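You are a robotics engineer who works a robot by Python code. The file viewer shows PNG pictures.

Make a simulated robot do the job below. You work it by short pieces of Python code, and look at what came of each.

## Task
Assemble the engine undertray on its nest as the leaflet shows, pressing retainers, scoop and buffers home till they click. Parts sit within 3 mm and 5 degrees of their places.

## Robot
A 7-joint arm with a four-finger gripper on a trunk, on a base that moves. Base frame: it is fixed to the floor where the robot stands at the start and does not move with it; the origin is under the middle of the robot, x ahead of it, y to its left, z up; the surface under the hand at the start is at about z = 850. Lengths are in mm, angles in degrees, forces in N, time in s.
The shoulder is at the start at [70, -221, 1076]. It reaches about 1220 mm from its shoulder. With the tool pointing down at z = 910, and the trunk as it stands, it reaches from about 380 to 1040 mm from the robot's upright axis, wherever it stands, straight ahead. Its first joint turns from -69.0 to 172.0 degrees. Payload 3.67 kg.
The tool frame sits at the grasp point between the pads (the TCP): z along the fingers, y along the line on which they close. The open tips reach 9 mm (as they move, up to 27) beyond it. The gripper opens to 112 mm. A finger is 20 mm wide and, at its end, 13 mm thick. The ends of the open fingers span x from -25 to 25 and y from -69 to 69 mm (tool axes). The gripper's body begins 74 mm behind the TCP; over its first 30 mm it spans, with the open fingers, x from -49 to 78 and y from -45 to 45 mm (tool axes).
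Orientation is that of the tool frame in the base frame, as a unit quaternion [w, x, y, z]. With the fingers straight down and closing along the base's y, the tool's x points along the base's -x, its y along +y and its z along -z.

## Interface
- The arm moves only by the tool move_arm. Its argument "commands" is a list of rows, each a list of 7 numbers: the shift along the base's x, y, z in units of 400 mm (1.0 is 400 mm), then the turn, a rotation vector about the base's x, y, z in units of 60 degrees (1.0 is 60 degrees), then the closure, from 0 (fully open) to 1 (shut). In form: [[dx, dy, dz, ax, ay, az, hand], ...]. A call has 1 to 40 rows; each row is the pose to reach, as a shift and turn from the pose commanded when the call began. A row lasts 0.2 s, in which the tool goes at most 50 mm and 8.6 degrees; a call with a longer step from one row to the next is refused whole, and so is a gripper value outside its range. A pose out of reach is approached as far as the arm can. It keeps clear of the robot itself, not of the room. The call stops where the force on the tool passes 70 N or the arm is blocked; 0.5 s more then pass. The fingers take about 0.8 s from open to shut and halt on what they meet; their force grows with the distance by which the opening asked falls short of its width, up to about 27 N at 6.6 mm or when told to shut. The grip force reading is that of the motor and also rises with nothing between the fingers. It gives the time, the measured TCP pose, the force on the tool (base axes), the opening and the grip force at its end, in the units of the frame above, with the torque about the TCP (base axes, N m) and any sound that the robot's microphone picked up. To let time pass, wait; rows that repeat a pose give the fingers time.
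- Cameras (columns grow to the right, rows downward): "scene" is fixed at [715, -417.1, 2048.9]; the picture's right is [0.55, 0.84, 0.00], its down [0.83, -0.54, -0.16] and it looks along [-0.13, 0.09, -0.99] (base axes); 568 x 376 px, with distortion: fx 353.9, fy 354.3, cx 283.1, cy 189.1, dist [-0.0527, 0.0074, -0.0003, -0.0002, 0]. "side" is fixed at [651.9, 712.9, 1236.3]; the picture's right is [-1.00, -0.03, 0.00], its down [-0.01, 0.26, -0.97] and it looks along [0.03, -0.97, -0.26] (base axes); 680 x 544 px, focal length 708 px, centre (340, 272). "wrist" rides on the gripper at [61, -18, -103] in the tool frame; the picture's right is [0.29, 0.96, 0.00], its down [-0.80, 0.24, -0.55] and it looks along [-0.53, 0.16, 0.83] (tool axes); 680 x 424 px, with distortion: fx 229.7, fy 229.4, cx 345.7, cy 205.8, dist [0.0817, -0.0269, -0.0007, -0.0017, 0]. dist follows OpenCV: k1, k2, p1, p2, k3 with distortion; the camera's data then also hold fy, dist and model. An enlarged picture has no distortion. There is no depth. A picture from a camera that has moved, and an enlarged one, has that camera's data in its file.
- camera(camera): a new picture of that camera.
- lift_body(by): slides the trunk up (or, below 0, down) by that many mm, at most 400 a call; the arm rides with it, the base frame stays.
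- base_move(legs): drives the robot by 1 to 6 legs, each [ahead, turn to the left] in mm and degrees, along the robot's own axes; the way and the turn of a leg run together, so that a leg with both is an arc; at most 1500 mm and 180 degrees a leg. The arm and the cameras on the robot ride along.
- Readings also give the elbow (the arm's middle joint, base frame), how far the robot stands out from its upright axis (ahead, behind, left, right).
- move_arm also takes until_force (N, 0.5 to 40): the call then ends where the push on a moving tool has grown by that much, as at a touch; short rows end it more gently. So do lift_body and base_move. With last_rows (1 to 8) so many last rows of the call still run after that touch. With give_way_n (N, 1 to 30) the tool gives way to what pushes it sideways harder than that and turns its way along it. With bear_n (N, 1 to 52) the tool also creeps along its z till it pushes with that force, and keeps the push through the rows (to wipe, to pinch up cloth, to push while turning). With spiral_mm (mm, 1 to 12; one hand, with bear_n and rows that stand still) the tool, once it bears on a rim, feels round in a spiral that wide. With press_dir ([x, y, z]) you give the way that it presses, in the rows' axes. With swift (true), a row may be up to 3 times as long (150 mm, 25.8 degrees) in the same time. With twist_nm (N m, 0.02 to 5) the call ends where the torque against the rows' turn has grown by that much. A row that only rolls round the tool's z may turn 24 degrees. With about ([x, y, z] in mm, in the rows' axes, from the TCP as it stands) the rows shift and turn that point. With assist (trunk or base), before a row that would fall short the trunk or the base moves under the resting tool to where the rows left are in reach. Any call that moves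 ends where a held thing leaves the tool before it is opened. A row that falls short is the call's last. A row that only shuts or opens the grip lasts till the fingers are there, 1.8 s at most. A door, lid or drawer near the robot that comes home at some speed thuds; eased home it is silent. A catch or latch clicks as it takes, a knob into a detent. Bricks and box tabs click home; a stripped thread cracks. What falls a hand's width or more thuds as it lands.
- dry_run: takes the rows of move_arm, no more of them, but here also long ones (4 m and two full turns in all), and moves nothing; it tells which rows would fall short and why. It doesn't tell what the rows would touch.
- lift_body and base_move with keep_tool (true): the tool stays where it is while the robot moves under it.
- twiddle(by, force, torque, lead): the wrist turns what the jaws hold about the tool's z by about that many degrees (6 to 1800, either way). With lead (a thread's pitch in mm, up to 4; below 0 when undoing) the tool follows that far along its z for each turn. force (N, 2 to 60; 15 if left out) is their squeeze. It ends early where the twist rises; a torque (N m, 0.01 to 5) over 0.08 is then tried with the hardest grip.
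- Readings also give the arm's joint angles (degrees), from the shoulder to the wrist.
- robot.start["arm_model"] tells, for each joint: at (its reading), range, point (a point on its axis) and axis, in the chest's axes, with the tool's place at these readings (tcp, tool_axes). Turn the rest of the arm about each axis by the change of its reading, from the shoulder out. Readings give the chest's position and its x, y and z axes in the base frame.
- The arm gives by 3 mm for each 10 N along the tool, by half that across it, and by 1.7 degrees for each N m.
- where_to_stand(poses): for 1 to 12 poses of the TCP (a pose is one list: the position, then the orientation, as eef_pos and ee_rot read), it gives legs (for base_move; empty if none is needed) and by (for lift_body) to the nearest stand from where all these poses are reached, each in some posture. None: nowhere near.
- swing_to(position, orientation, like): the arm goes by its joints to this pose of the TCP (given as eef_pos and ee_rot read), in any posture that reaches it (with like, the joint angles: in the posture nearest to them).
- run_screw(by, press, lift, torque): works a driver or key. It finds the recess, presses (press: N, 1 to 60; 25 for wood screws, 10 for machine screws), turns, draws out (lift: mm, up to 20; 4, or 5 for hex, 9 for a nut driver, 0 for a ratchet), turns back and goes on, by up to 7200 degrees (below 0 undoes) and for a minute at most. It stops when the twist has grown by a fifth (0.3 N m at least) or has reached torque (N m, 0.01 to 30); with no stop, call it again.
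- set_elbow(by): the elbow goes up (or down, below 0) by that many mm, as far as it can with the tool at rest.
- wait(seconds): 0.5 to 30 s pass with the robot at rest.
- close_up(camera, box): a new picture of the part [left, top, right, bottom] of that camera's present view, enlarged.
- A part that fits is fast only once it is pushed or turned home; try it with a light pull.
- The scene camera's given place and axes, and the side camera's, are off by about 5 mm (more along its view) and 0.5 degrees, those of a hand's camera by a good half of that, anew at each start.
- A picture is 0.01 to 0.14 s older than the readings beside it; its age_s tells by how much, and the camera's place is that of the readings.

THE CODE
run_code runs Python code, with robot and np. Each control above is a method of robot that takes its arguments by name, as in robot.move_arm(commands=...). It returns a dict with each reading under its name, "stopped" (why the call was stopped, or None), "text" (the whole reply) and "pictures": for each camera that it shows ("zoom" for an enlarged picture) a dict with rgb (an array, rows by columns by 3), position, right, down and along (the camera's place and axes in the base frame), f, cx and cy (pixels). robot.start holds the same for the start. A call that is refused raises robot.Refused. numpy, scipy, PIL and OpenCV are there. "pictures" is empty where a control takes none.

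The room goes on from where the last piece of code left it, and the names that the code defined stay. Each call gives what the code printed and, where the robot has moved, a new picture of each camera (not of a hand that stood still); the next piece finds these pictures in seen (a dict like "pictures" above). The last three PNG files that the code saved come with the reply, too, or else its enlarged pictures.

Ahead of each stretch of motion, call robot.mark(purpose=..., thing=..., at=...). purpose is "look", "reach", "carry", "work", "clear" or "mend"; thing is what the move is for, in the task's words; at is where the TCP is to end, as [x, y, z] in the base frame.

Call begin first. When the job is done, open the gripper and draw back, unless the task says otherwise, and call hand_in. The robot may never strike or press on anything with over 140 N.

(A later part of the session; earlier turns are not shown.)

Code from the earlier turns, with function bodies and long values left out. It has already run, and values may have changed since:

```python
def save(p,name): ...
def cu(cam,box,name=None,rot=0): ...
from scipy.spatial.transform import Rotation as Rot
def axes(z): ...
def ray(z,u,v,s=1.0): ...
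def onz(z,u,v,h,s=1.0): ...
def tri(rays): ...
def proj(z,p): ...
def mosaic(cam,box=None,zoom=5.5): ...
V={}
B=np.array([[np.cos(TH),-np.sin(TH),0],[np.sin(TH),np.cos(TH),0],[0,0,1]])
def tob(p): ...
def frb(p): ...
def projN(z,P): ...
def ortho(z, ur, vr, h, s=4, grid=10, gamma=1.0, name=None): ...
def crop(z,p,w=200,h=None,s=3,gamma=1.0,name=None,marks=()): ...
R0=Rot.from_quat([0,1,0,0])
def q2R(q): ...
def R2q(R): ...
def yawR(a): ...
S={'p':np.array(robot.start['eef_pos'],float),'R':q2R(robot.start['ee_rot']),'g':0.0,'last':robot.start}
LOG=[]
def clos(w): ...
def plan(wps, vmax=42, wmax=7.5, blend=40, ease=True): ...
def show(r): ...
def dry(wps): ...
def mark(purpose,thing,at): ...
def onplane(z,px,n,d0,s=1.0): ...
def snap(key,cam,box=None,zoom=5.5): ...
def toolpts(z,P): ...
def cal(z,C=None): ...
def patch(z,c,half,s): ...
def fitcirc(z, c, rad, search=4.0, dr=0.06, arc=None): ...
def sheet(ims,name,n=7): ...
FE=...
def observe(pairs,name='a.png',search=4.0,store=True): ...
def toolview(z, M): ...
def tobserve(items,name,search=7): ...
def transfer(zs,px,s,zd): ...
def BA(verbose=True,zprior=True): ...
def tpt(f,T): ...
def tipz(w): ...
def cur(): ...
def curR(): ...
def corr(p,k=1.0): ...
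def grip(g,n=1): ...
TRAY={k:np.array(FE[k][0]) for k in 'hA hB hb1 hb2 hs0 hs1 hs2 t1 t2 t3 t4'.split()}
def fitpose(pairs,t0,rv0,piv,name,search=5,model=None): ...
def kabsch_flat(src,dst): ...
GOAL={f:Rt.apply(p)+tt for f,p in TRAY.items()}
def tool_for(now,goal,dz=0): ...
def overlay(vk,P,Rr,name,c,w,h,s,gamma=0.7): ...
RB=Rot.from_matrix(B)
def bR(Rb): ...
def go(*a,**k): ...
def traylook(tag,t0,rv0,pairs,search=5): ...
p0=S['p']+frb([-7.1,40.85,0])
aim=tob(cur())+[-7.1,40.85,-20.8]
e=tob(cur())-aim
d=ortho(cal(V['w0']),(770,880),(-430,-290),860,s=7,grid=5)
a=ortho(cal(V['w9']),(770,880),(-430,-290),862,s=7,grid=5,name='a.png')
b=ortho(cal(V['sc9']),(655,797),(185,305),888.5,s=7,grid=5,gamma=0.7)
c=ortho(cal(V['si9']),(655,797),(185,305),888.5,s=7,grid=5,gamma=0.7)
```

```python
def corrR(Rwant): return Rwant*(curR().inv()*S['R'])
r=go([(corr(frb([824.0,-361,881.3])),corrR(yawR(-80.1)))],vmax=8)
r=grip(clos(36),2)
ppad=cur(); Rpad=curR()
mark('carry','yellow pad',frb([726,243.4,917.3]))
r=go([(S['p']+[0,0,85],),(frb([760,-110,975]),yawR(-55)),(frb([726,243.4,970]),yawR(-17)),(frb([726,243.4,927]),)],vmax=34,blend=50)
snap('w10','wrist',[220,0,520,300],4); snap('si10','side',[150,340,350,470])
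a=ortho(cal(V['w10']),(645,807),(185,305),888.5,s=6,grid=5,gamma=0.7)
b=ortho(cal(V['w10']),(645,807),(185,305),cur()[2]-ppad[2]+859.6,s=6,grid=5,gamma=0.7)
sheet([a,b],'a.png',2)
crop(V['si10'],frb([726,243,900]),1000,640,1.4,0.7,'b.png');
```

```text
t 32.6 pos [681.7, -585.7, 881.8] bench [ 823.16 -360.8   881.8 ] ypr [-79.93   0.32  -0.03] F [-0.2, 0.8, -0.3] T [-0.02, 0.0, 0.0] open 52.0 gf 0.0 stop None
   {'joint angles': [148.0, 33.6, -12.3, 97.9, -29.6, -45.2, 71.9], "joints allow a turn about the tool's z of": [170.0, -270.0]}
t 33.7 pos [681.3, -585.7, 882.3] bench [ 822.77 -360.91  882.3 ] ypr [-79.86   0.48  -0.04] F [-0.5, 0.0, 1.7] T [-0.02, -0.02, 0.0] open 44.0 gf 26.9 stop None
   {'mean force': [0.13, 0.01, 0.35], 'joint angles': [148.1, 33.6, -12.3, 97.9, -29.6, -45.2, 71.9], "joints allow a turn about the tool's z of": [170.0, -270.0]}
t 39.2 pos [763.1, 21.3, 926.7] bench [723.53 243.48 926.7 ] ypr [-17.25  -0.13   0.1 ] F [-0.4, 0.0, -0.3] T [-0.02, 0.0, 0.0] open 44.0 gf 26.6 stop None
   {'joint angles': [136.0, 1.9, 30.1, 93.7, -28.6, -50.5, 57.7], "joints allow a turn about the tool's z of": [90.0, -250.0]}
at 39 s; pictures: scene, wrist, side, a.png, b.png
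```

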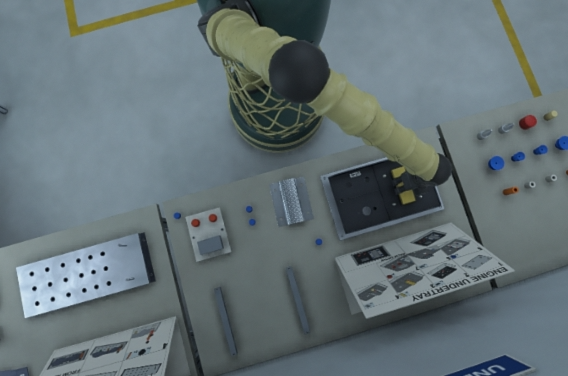

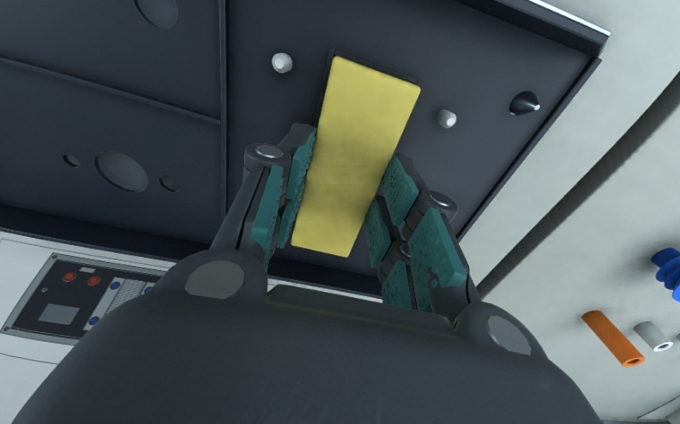

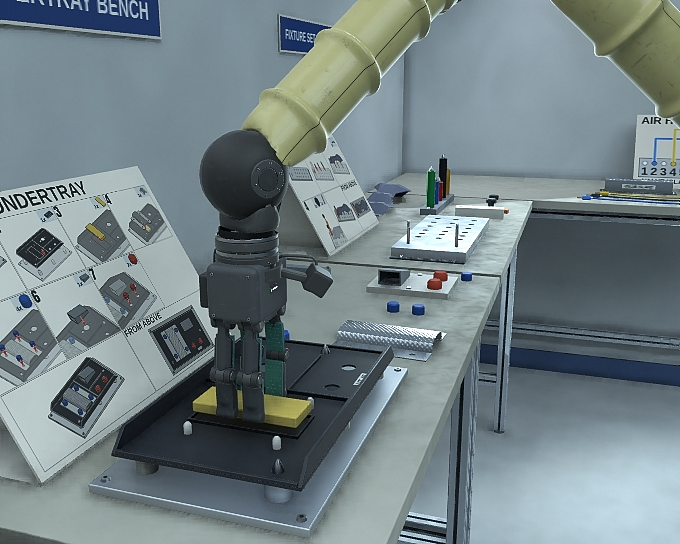

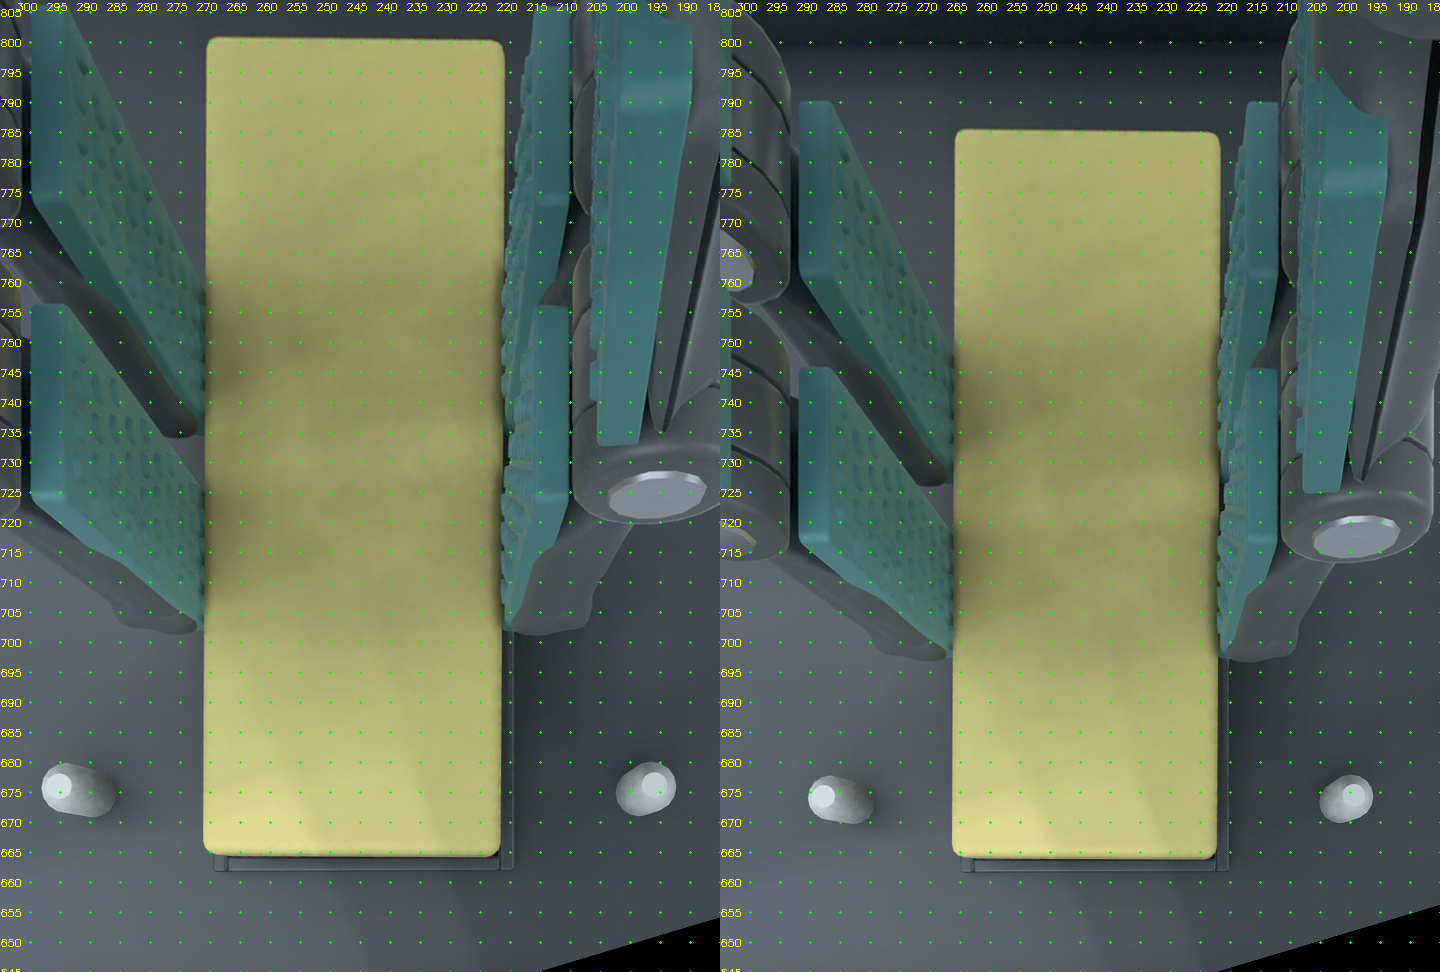

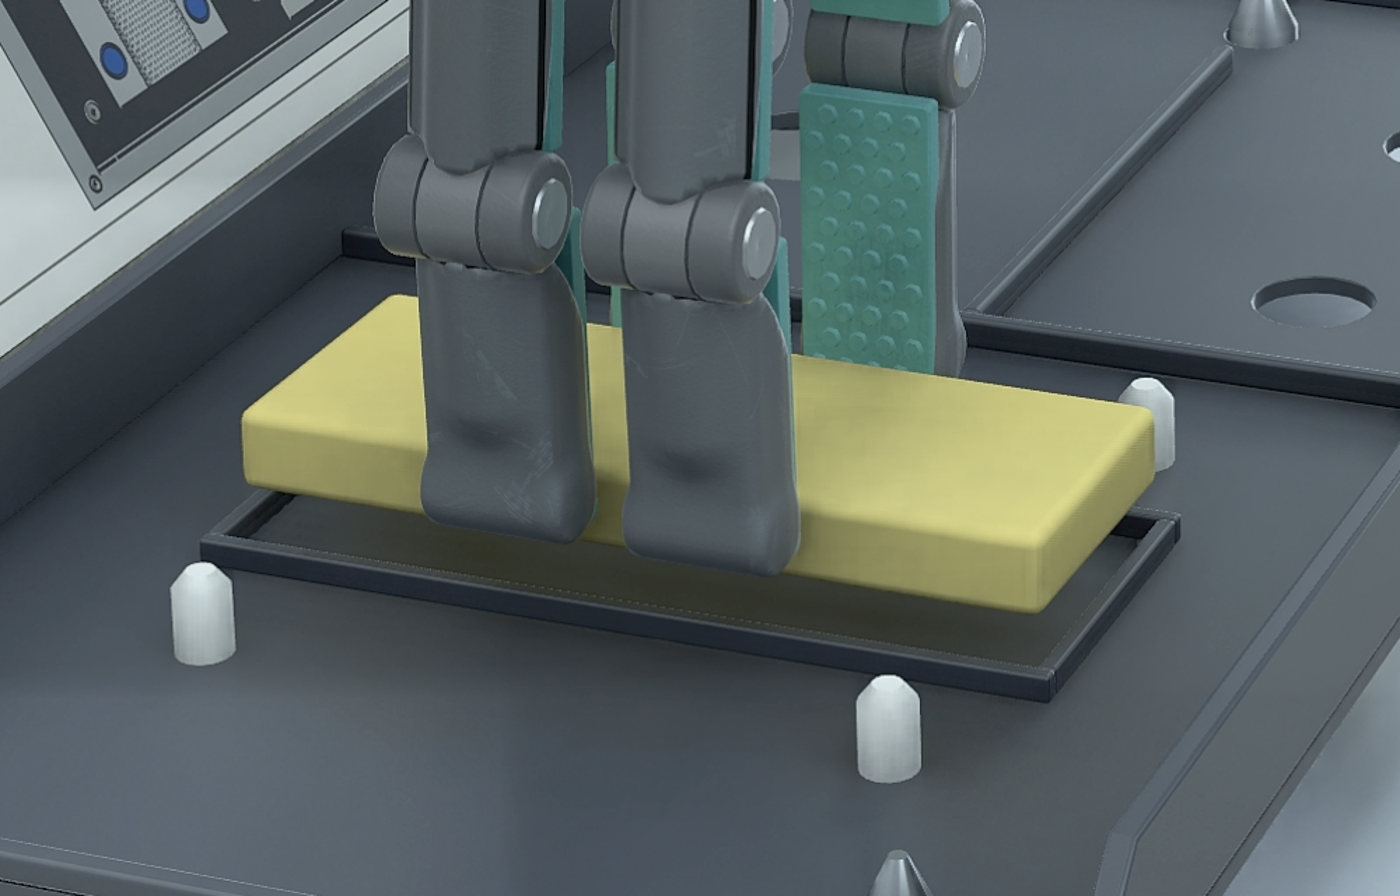

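```python
aim=tob(cur())+[1.25,0.9,-9.3]
r=go([(corr(frb(aim+[0,0,4.8])),corrR(yawR(-16.92)))],vmax=4)
print(tob(cur())-aim)
e=tob(cur())-aim
if abs(e[1])<0.6 and abs(e[0])<1.0:
    r=go([(S['p']+frb([-0.5*e[0],-0.5*e[1],-e[2]-0.8]),)],vmax=2,until_force=4)
    print(tob(cur())-aim)
def sidelook(c,w=900,h=560,s=1.5,name='b.png',gamma=0.7,key='sitmp',marks=()):
    q=proj(robot.start['pictures']['side'],frb(c)); snap(key,'side',[q[0]-w/11-3,q[1]-h/11-3,q[0]+w/11+3,q[1]+h/11+3]); return crop(cal(V[key]),frb(c),w,h,s,gamma,name,marks)
sidelook([726,243,895]);
```

```text
t 40.3 pos [765.8, 20.7, 921.6] bench [726.29 243.69 921.6 ] ypr [-16.68  -0.13   0.1 ] F [-0.1, 0.0, -0.3] T [-0.02, -0.01, 0.0] open 44.0 gf 26.3 stop None
   {'joint angles': [135.5, 1.8, 30.0, 93.5, -28.7, -50.2, 57.3], "joints allow a turn about the tool's z of": [90.0, -250.0]}
[ 1.51 -0.68  4.2 ]
at 40 s; pictures: scene, wrist, side, b.png
```

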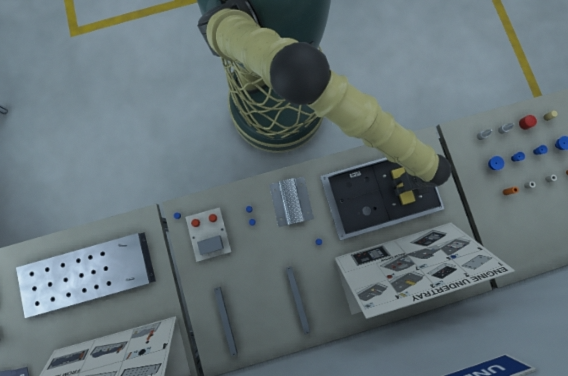

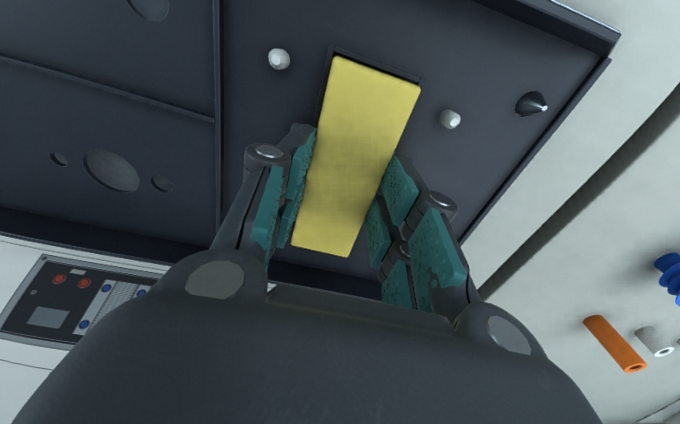

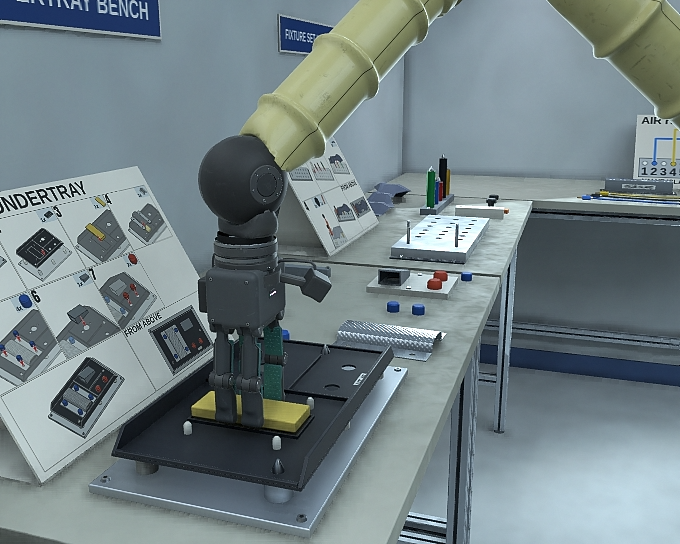

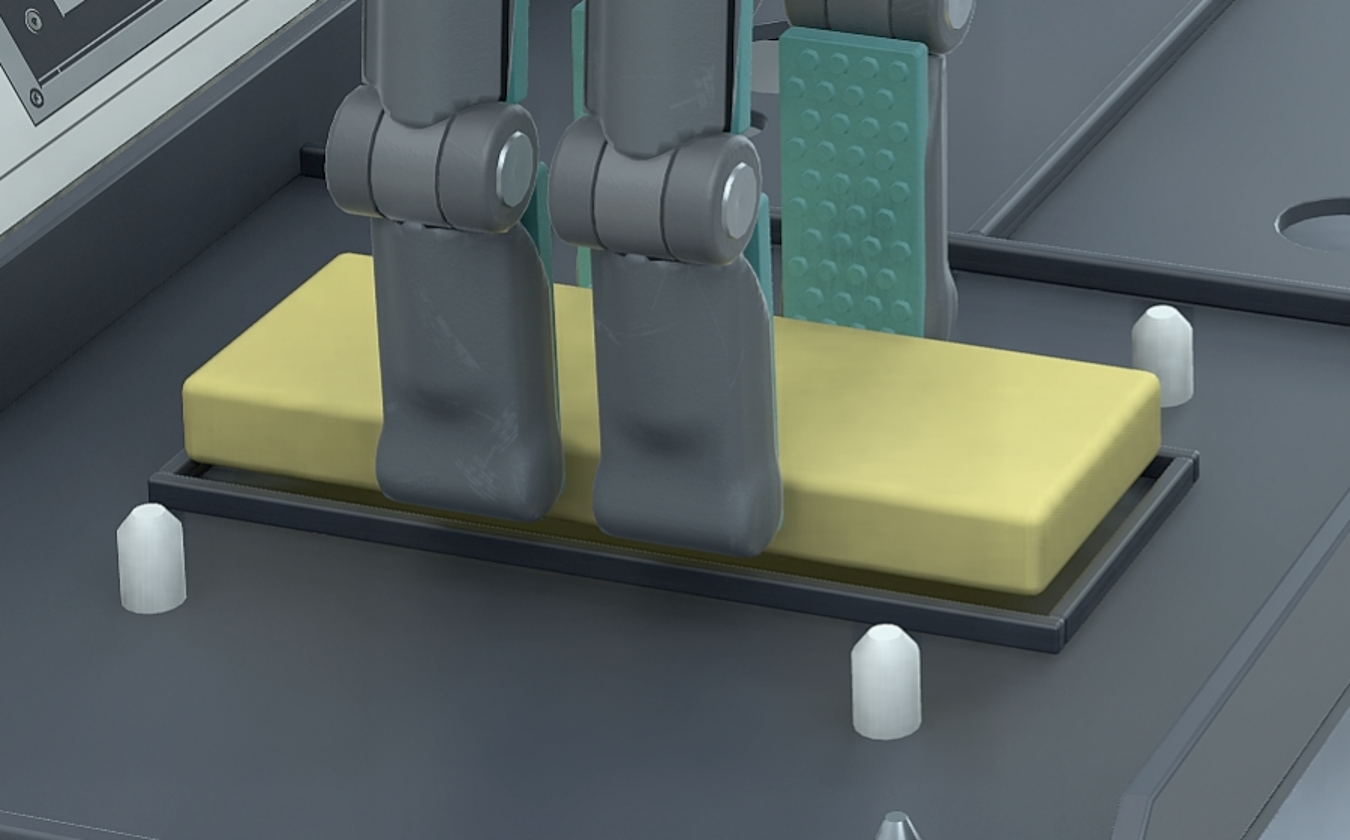

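```python
snap('w11','wrist',[220,0,520,300],4)
a=ortho(cal(V['w11']),(645,807),(185,305),888.5,s=6,grid=5,gamma=0.7)
b=ortho(cal(V['w11']),(645,807),(185,305),cur()[2]-ppad[2]+860.9,s=6,grid=5,gamma=0.7)
sheet([a,b],'a.png',2)
def box(c,l,w,z): return np.array([[c[0]+i*l/2,c[1]+j*w/2,z] for i,j in [(1,1),(1,-1),(-1,-1),(-1,1),(1,1)]])@B.T
crop(cal(V['sitmp']),frb([726,243,895]),900,560,1.6,0.7,'b.png',[box([727.5,243],120,44,890),box([727.5,243],120,44,902),box([726,243.5],126,50,885)]);
print(tob(S['p']))
```

```text
[727.25 244.3  922.5 ]
at 40 s; pictures: a.png, b.png
```

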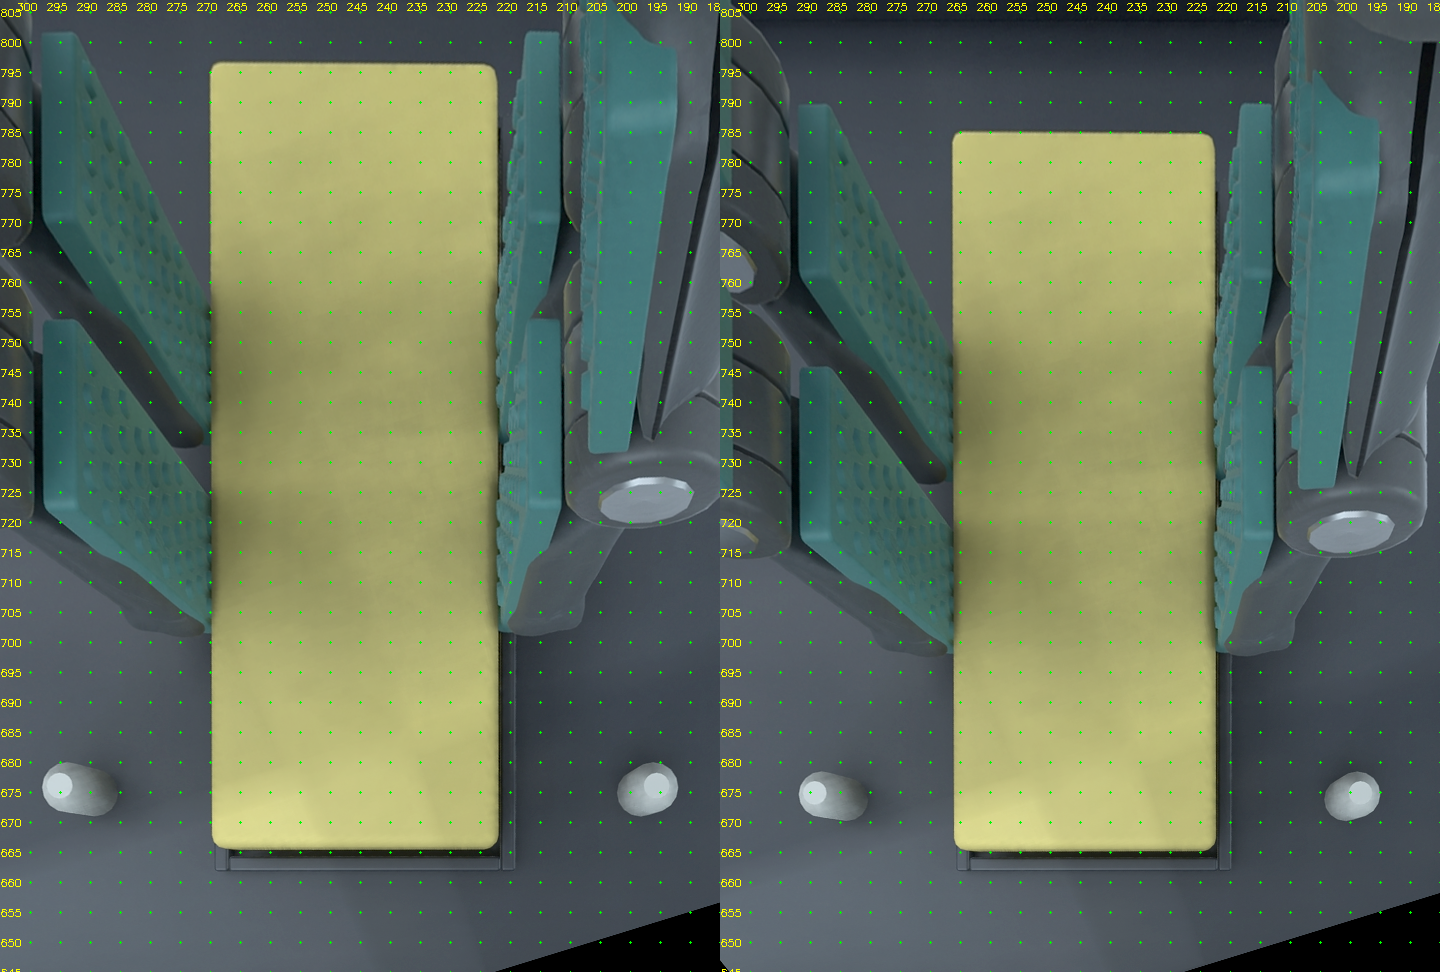

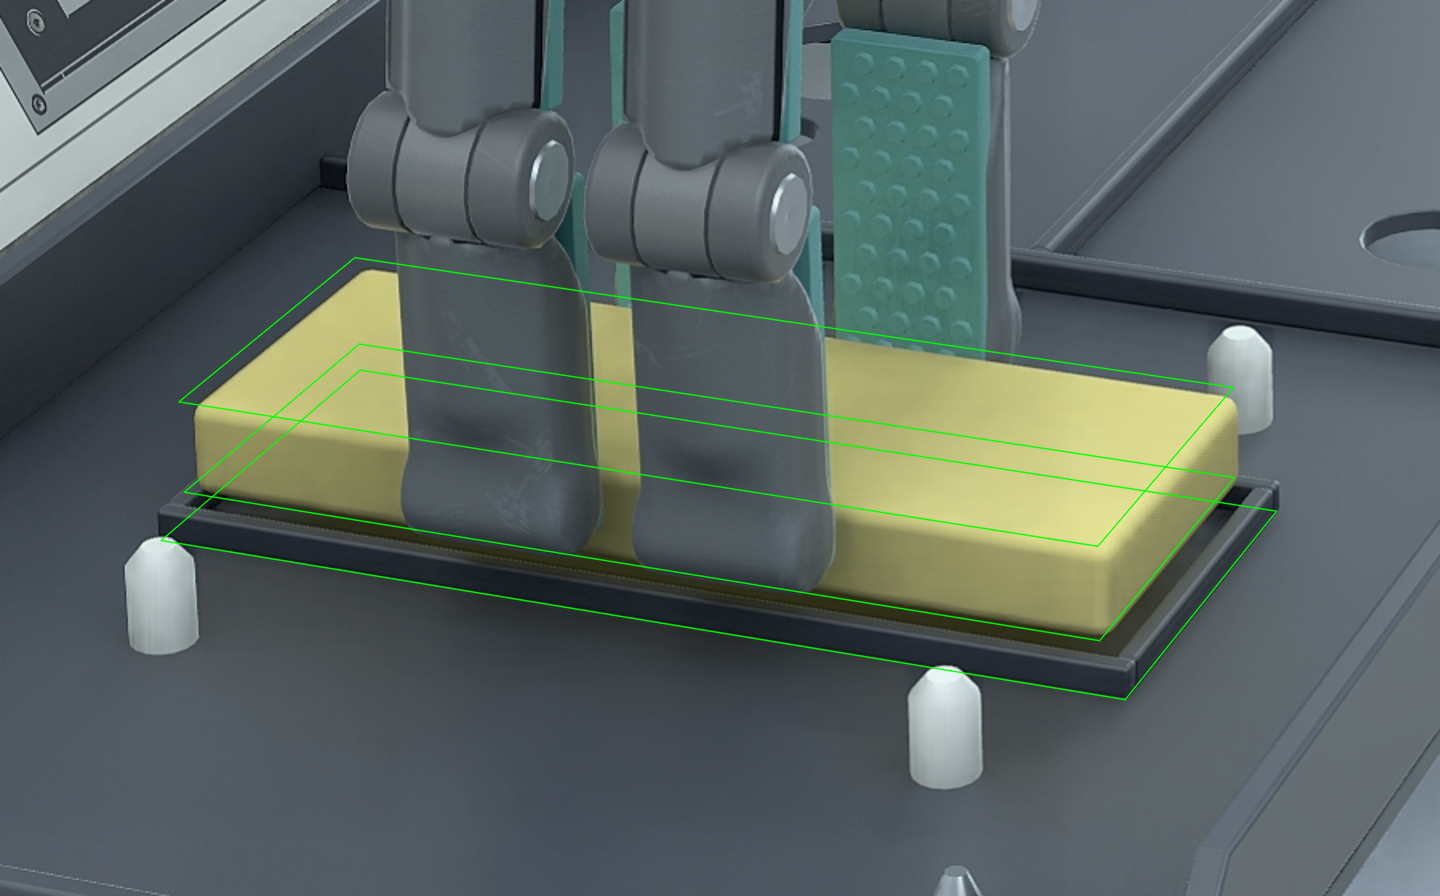

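```python
for k,z in V.items():
    if z['cam']=='wrist': print(k,z['tR'].T@(z['position']-z['tp']),Rot.from_matrix(z['tR'].T@axes(z)).as_euler('xyz',degrees=True))
r=go([(S['p']-[0,0,6],)],vmax=2,until_force=4)
sidelook([726,243,895],marks=[box([726,243.5],120,44,896)]);
```

```text
w0 [  61.8  -19.3 -103.7] [-33.75  -0.05  73.28]
w1 [  61.47  -18.02 -104.15] [-33.64  -0.09  73.2 ]
w1b [  61.47  -18.02 -104.15] [-33.64  -0.09  73.2 ]
w2 [  61.05  -17.85 -106.22] [-33.64   0.01  73.13]
w3 [  61.59  -18.21 -105.73] [-33.58   0.01  73.32]
w4 [  61.43  -19.22 -103.12] [-33.7   -0.04  73.31]
w5 [  61.7   -20.25 -103.25] [-33.71  -0.07  73.32]
w6 [  61.73  -18.81 -104.83] [-33.67   0.08  73.24]
w7 [  61.63  -18.62 -104.58] [-33.58   0.03  73.18]
w9 [  62.06  -17.78 -102.96] [-33.83  -0.05  73.12]
w10 [  61.43  -17.53 -103.74] [-33.63  -0.18  73.18]
w11 [  62.79  -17.49 -103.45] [-33.63   0.03  73.35]
t 41.4 pos [765.0, 21.3, 916.8] bench [725.35 244.03 916.8 ] ypr [-16.68  -0.03   0.23] F [-0.5, 0.7, 3.1] T [-0.05, 0.09, -0.05] open 44.0 gf 26.6 stop None
   {'joint angles': [135.2, 1.6, 29.8, 93.5, -28.7, -49.9, 57.3], "joints allow a turn about the tool's z of": [90.0, -250.0]}
at 41 s; pictures: scene, wrist, side, b.png
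```

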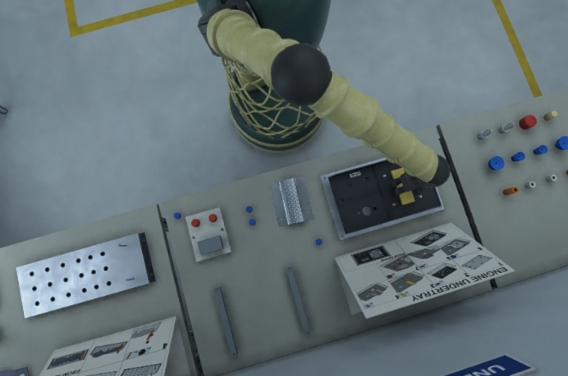

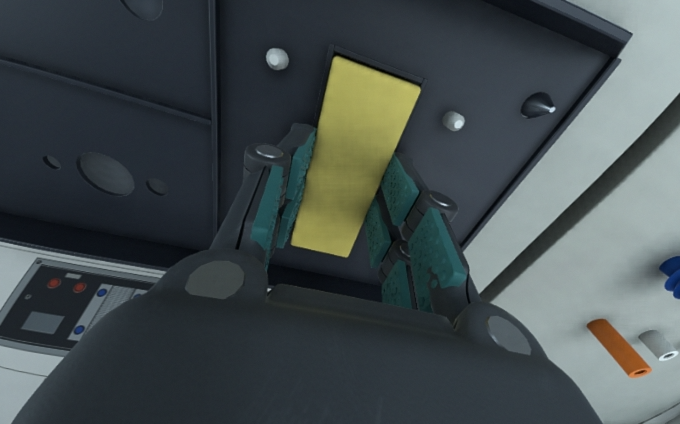

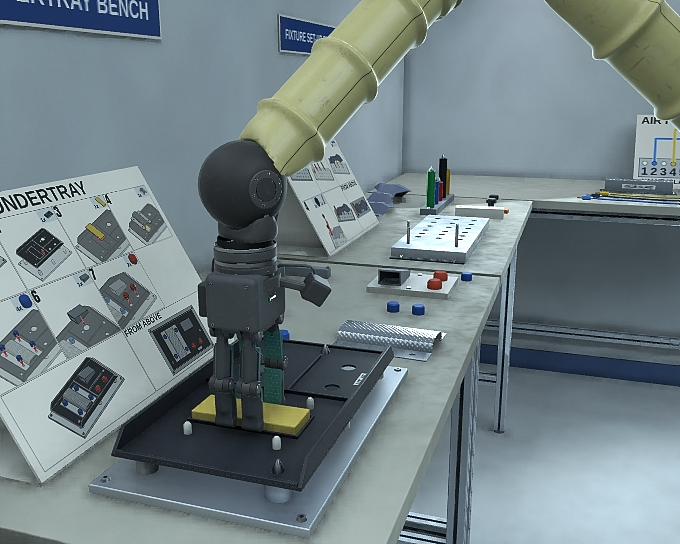

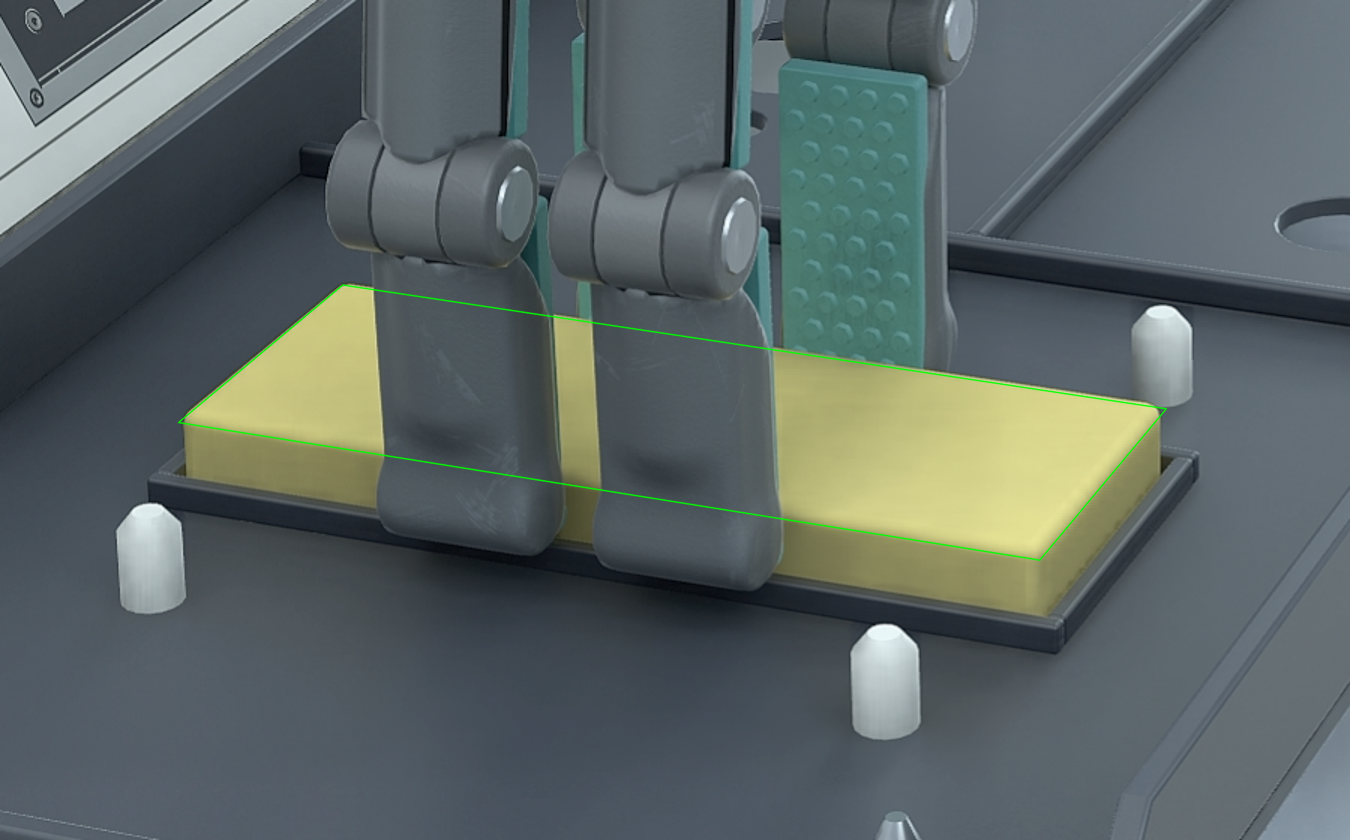

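```python
OFF=np.array([61.3,-18.4,-103.4]); RC0=Rot.from_euler('xyz',[-33.68,0,73.26],degrees=True).as_matrix()
def tcp_from_cam(z):
    R=axes(z)@RC0.T; return np.array(z['position'])-R@OFF,R
fix={tuple(z['tp']):tcp_from_cam(z) for z in V.values() if z['cam']=='wrist'}
for z in V.values():
    if tuple(z['tp']) in fix: z['tp'],z['tR']=fix[tuple(z['tp'])]
def _w():
    r=S['last']
    if '_w' not in r: r['_w']=tcp_from_cam(robot.camera(camera='wrist')['pictures']['wrist'])
    return r['_w']
def cur(): return _w()[0].copy()
def curR(): return Rot.from_matrix(_w()[1])
def snap(key,cam,box=None,zoom=5.5):
    z=mosaic(cam,box,zoom); z['tp']=cur(); z['tR']=curR().as_matrix(); z['open']=S['last']['opening']; V[key]=z; return z
def ypr(R): return (RB.inv()*R*R0.inv()).as_euler('zyx',degrees=True)
def show(r):
    print('t',r['clock'],'cmd',tob(S['p']),'read',tob(r['eef_pos']),'cam',tob(cur()),'bench ypr',ypr(curR()),'Fb',tob(r['ft_force']),'Tb',tob(r['wrist_torque']),'open',r['opening'],'gf',r['grasp_force'],'stop',r['stopped'])
    known={'_w','stopped','text','clock','eef_pos','ee_rot','ft_force','wrist_torque','opening','grasp_force','elbow','trunk travel left (down, up)','robot x, y, heading','stands out','chest position','chest axes','pictures'}
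    print('  ',{k:v for k,v in r.items() if k not in known and not k.startswith('stopped')})
def go(wps,hold=0,vmax=42,wmax=7.5,blend=40,ease=True,**kw):
    rows,end=plan(wps,vmax,wmax,blend,ease)
    rows+= [rows[-1]]*hold
    p0=S['p'].copy()
    r=robot.move_arm(commands=rows,**kw)
    S['p'],S['R'],S['g']=end; S['last']=r
    if r['stopped'] and "row's line" in r['stopped']:
        P=np.vstack([p0,p0+np.array(rows)[:,:3]*400]); t=np.linspace(0,len(P)-1,2000); Q=np.array([np.interp(t,np.arange(len(P)),P[:,k]) for k in range(3)]).T
        S['p']=Q[np.argmin(np.linalg.norm(Q-cur(),axis=1))]
    elif r['stopped'] or 'bear_n' in kw or 'give_way_n' in kw:
        S['p']=cur()
        if r['stopped'] and 'measured' in r['stopped']: S['R']=curR()
    LOG.append({k:v for k,v in r.items() if k!='pictures'}); show(r); return r
observe([('w9','k4')],'a.png',3)
BA()
z=cal(V['si0']); c2=crop(z,projN(V['si0'],frb([610,-122,860])),330,260,4)
sc=np.mean([FE[k][0] for k in ('sh1','sh2','sh3','sh4')],0); Rs=Rot.from_euler('z',-3.45,degrees=True); nn=frb(Rs.apply([1,0,0]))
print('shield centre',sc,[Rs.inv().apply(tob(onz(c2,*p,sc[2]))-sc) for p in [(622,983),(1073,372),(748,810),(968,513)]])
for px in [(622,983),(748,810),(756,720),(768,620),(785,560),(815,480),(850,430),(900,370),(930,340),(968,360),(972,450),(968,513),(1073,372)]:
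    print(px,Rs.inv().apply(tob(onplane(c2,px,nn,frb(sc)@nn-75))-sc))
```

```text
cost 17.740583839945828 {'scene': array([-5.3 , -2.32, -6.42, -0.11, -0.05, -0.18]), 'side': array([0.4 , 0.44, 1.05, 0.08, 0.09, 0.07]), 'wrist': array([ 1.89, -0.58, -0.94,  0.41, -0.06, -0.25])} {'P': array([ 26.67,  27.95, -78.14]), 'S': array([ 18.96,  40.69, -87.17]), 'D1': array([ 26.69,  28.96, -22.26]), 'D0': array([ 26.68,  68.95, -40.16]), 'U': array([  18.95,   40.58, -129.11])}
['sc0', 'si0', 'sig0', 'w0'] [ 0.23 -0.04 -0.06 -0.01  0.01  0.02]
['w9'] [-0.61 -0.28  0.13 -0.01  0.   -0.02]
['w2'] [ 0.12 -0.02 -0.48  0.01 -0.01 -0.02]
['sc1', 'si1', 'w1', 'w1b'] [-0.01  0.66  0.2   0.01  0.01  0.16]
c1 [825.52 -76.55 865.59]
c2 [ 700.31 -274.04  865.59]
c3 [ 655.34 -272.83  865.59]
c4 [ 609.59 -514.18  865.59]
hA [ 976.27 -454.35  873.65]
hB [ 917.62 -159.06  873.65]
hb1 [ 931.14 -351.66  873.66]
hb2 [ 931.34 -416.53  873.65]
hs0 [1031.21 -384.61  873.64]
hs1 [1030.94 -356.42  873.66]
hs2 [1031.03 -412.17  873.65]
k1 [ 696.8  -377.21  865.81]
k2 [ 697.07 -477.1   865.81]
k3 [ 879.99 -197.07  873.56]
k4 [ 880.73 -441.73  873.56]
pA [715.81  34.14 882.56]
pB [657.18 329.6  882.56]
r1 [645.91  34.01 882.56]
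r2 [645.58 181.77 882.56]
r3 [799.99 329.83 882.56]
r4 [805.34 182.11 882.56]
r5 [805.69  34.34 882.56]
sh1 [720.99 -83.23 852.49]
sh2 [ 715.5  -176.94  852.49]
sh3 [621.48 -77.44 852.5 ]
sh4 [ 615.97 -171.03  852.5 ]
t1 [ 935.92 -197.97  885.74]
t2 [ 936.17 -291.82  885.74]
t3 [1036.   -291.54  885.74]
t4 [1035.71 -197.69  885.75]
u1 [ 651.94 -397.3   878.59]
u2 [ 652.13 -457.18  878.59]
shield centre [ 668.49 -127.16  852.5 ] [array([-74.65,  62.26,   0.  ]), array([-74.1 , -62.23,   0.  ]), array([-74.4 ,  29.65,   0.  ]), array([-74.18, -31.09,   0.  ])]
(622, 983) [-75.    63.61   0.56]
(748, 810) [-75.    32.04   0.96]
(756, 720) [-75.    30.72   6.87]
(768, 620) [-75.    28.42  13.13]
(785, 560) [-75.    24.36  15.95]
(815, 480) [-75.    16.89  19.05]
(850, 430) [-75.     7.63  19.46]
(900, 370) [-75.    -5.99  19.18]
(930, 340) [-75.   -14.38  18.55]
(968, 360) [-75.   -25.84  13.24]
(972, 450) [-75.   -28.08   5.83]
(968, 513) [-75.   -27.61   1.32]
(1073, 372) [-75.   -58.31   1.44]
at 41 s; pictures: a.png
```

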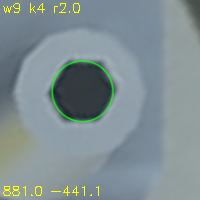

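```python
TRAY={k:np.array(FE[k][0]) for k in TRAY}
Rt,tt=kabsch_flat([TRAY['hA'],TRAY['hB']],[FE['pA'][0]+[0,0,3],FE['pB'][0]+[0,0,3]])
GOAL={f:Rt.apply(p)+tt for f,p in TRAY.items()}
for f in GOAL: FE['N'+f]=(GOAL[f].copy(),FE[f][1])
print(GOAL)
def byaw(a): return yawR(a-17)
mark('clear','yellow pad',cur()+[0,0,50])
r=go([(S['p']+[0,0,1.0],None,clos(56))],ease=False,hold=1)
mark('reach','heat shield',frb([668.5,-127.2,879]))
r=go([(S['p']+[0,0,55],),(frb([668.5,-127.2,965]),byaw(-3.4),clos(72)),(frb([668.5,-127.2,893]),)],blend=40)
snap('w12','wrist',[150,0,560,300],4)
o=observe([('w12','sh3 sh4'),('sc9','Nt1 Nt2 Nt3 Nt4 Nhs0'),('w11','Nt1 Nt2')],'a.png',2.5,store=False)
sidelook([726,243,895],marks=[box([725.5,243.8],120,44,896.5)]);
```

```text
{'hA': array([715.8 ,  34.22, 885.56]), 'hB': array([657.19, 329.52, 885.56]), 'hb1': array([670.67, 136.92, 885.56]), 'hb2': array([670.87,  72.04, 885.56]), 'hs0': array([770.74, 103.96, 885.55]), 'hs1': array([770.48, 132.14, 885.57]), 'hs2': array([770.56,  76.39, 885.56]), 't1': array([675.48, 290.6 , 897.65]), 't2': array([675.72, 196.76, 897.65]), 't3': array([775.55, 197.02, 897.65]), 't4': array([775.27, 290.87, 897.65])}
t 41.9 cmd [727.25 244.3  917.5 ] read [726.75 244.57 915.6 ] cam [726.12 243.78 916.85] bench ypr [ 0.17  0.14 -0.  ] Fb [-0.06  0.19 -0.3 ] Tb [-0.01 -0.02 -0.01] open 56.5 gf 0.1 stop None
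   {'joint angles': [135.1, 1.6, 29.8, 93.5, -28.7, -50.0, 57.2], "joints allow a turn about the tool's z of": [90.0, -250.0]}
t 45.1 cmd [ 668.5 -127.2  893. ] read [ 667.98 -127.89  891.1 ] cam [ 668.41 -126.74  892.49] bench ypr [-3.18 -0.02  0.26] Fb [ 0.56 -0.46  0.  ] Tb [ 0.01 -0.02  0.04] open 71.2 gf 0.1 stop None
   {'joint angles': [153.1, 27.2, 5.0, 123.3, -45.5, -38.4, 50.5], "joints allow a turn about the tool's z of": [190.0, -240.0]}
at 45 s; pictures: scene, wrist, side, a.png, b.png
```

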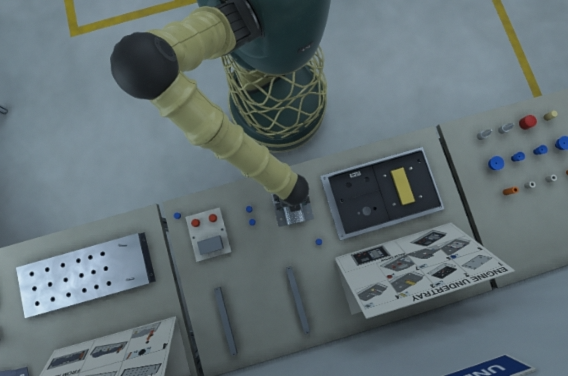

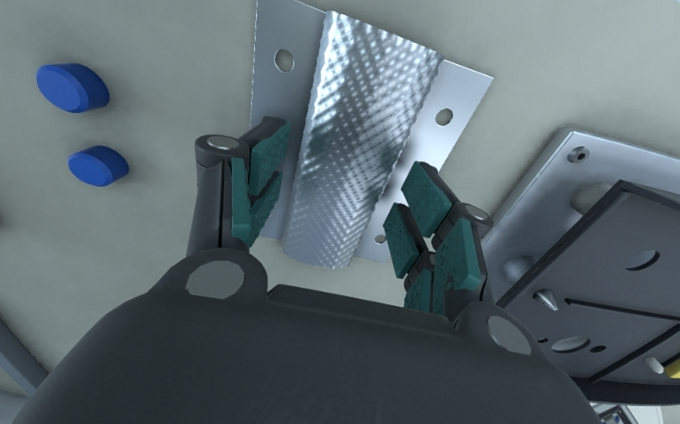

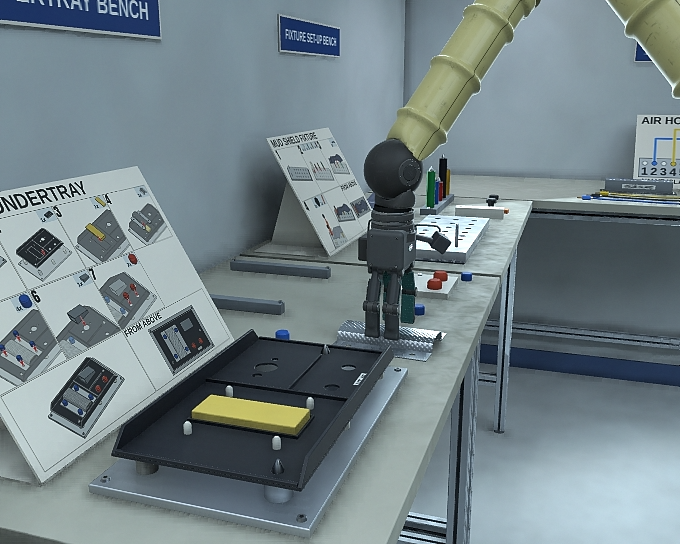

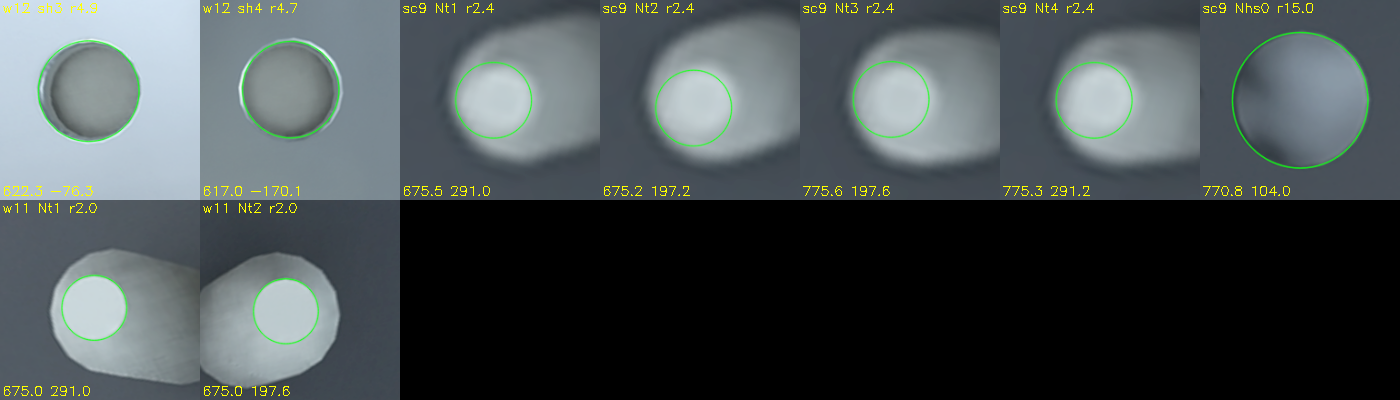

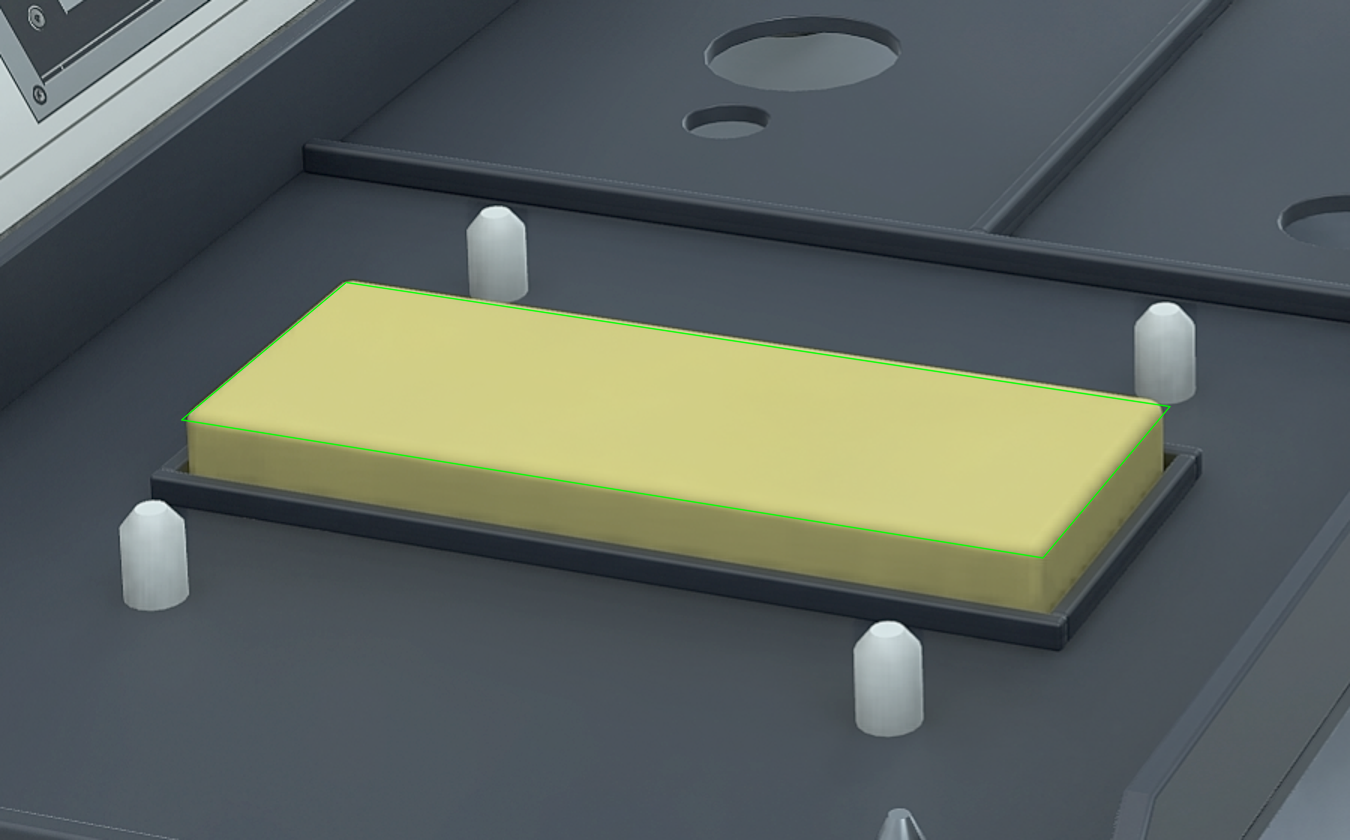

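```python
r=go([(frb([669.4,-126.5,880]),)],vmax=8)
r=grip(clos(51),2)
psh=cur(); Rsh=curR()
mark('carry','heat shield',frb([725.3,244.2,914]))
r=go([(S['p']+[0,0,75],)],vmax=18)
```

```text
t 46.2 cmd [ 669.4 -126.5  880. ] read [ 668.98 -127.06  878.7 ] cam [ 668.26 -128.17  880.06] bench ypr [-3.18 -0.05  0.03] Fb [-0.66  0.11  0.8 ] Tb [-0.02  0.01 -0.02] open 71.2 gf 0.2 stop None
   {'joint angles': [151.8, 26.7, 4.6, 123.2, -45.9, -36.8, 50.7], "joints allow a turn about the tool's z of": [200.0, -240.0]}
t 47.0 cmd [ 669.4 -126.5  880. ] read [ 667.51 -126.36  879.4 ] cam [ 668.4  -126.56  880.62] bench ypr [-3.24 -0.06  0.19] Fb [-0.1   1.01  0.3 ] Tb [-0.02  0.04  0.  ] open 61.7 gf 25.9 stop None
   {'mean force': [-0.27, -0.05, 0.01], 'joint angles': [151.7, 26.7, 4.7, 123.2, -45.8, -36.8, 50.8], "joints allow a turn about the tool's z of": [200.0, -240.0]}
t 48.5 cmd [ 669.4 -126.5  955. ] read [ 667.87 -127.19  955.7 ] cam [ 667.31 -126.02  954.31] bench ypr [-3.19  0.03  0.15] Fb [ 0.34 -0.42 -0.3 ] Tb [0.01 0.01 0.03] open 61.7 gf 25.7 stop None
   {'joint angles': [158.9, 28.6, 6.5, 122.1, -42.2, -45.8, 48.1], "joints allow a turn about the tool's z of": [190.0, -240.0]}
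at 49 s; pictures: scene, wrist, side
```

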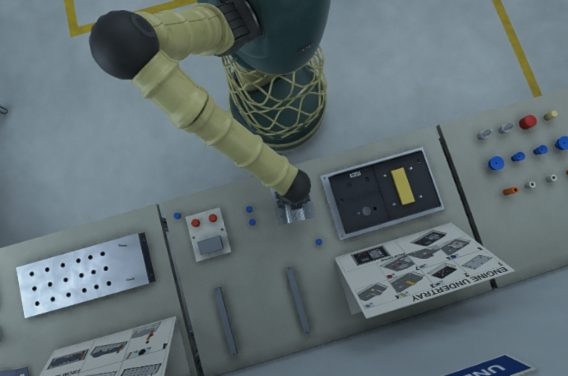

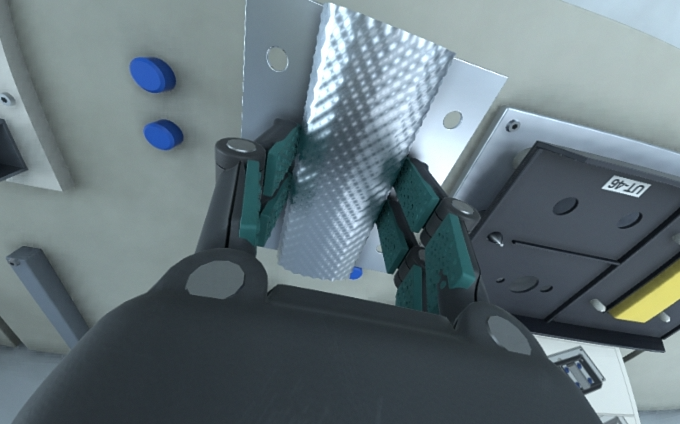

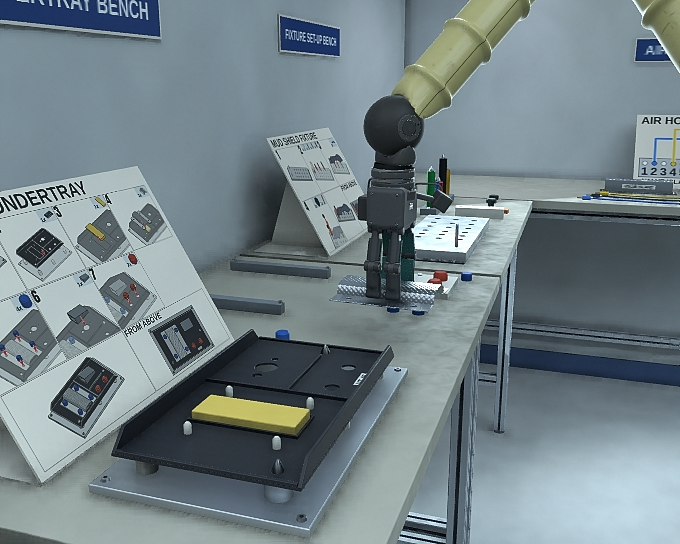

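```python
r=go([(frb([725.3,244.4,957]),byaw(0.15)),(frb([725.3,244.4,931]),)],vmax=30,blend=30)
snap('w13','wrist',[230,10,520,270],4)
c1=sidelook([726,255,900],1100,640,1.3,key='si13')
SH={k:np.array([725.3+i*50,244.3+j*46.9,887.06]) for k,(i,j) in dict(sh1=(1,1),sh2=(1,-1),sh3=(-1,1),sh4=(-1,-1)).items()}
dz=cur()[2]-psh[2]+852.5-887.06
for k in SH: FE['H'+k]=(SH[k]+[0,0,dz],4.8)
o=observe([('w13','Hsh3 Hsh4 Nt1 Nt2'),('si13','Hsh1 Hsh3')],'a.png',3,store=False); print(dz,o)
```

```text
t 51.9 cmd [725.3 244.4 931. ] read [722.92 244.44 929.  ] cam [723.25 244.41 931.3 ] bench ypr [-0.02  0.08  0.28] Fb [ 0.43  0.65 -1.  ] Tb [-0.   -0.03  0.02] open 61.7 gf 25.8 stop None
   {'joint angles': [135.9, 2.4, 30.7, 93.5, -29.1, -51.0, 57.9], "joints allow a turn about the tool's z of": [90.0, -250.0]}
16.125795805734015 {('w13', 'Hsh3'): array([673.48, 291.83, 903.19]), ('w13', 'Hsh4'): array([673.28, 197.77, 903.19]), ('w13', 'Nt1'): array([674.61, 291.47, 897.65]), ('w13', 'Nt2'): array([674.7 , 196.98, 897.65]), ('si13', 'Hsh1'): array([773.85, 291.43, 903.19]), ('si13', 'Hsh3'): array([674.14, 291.43, 903.19])}
at 52 s; pictures: scene, wrist, side, b.png, a.png
```

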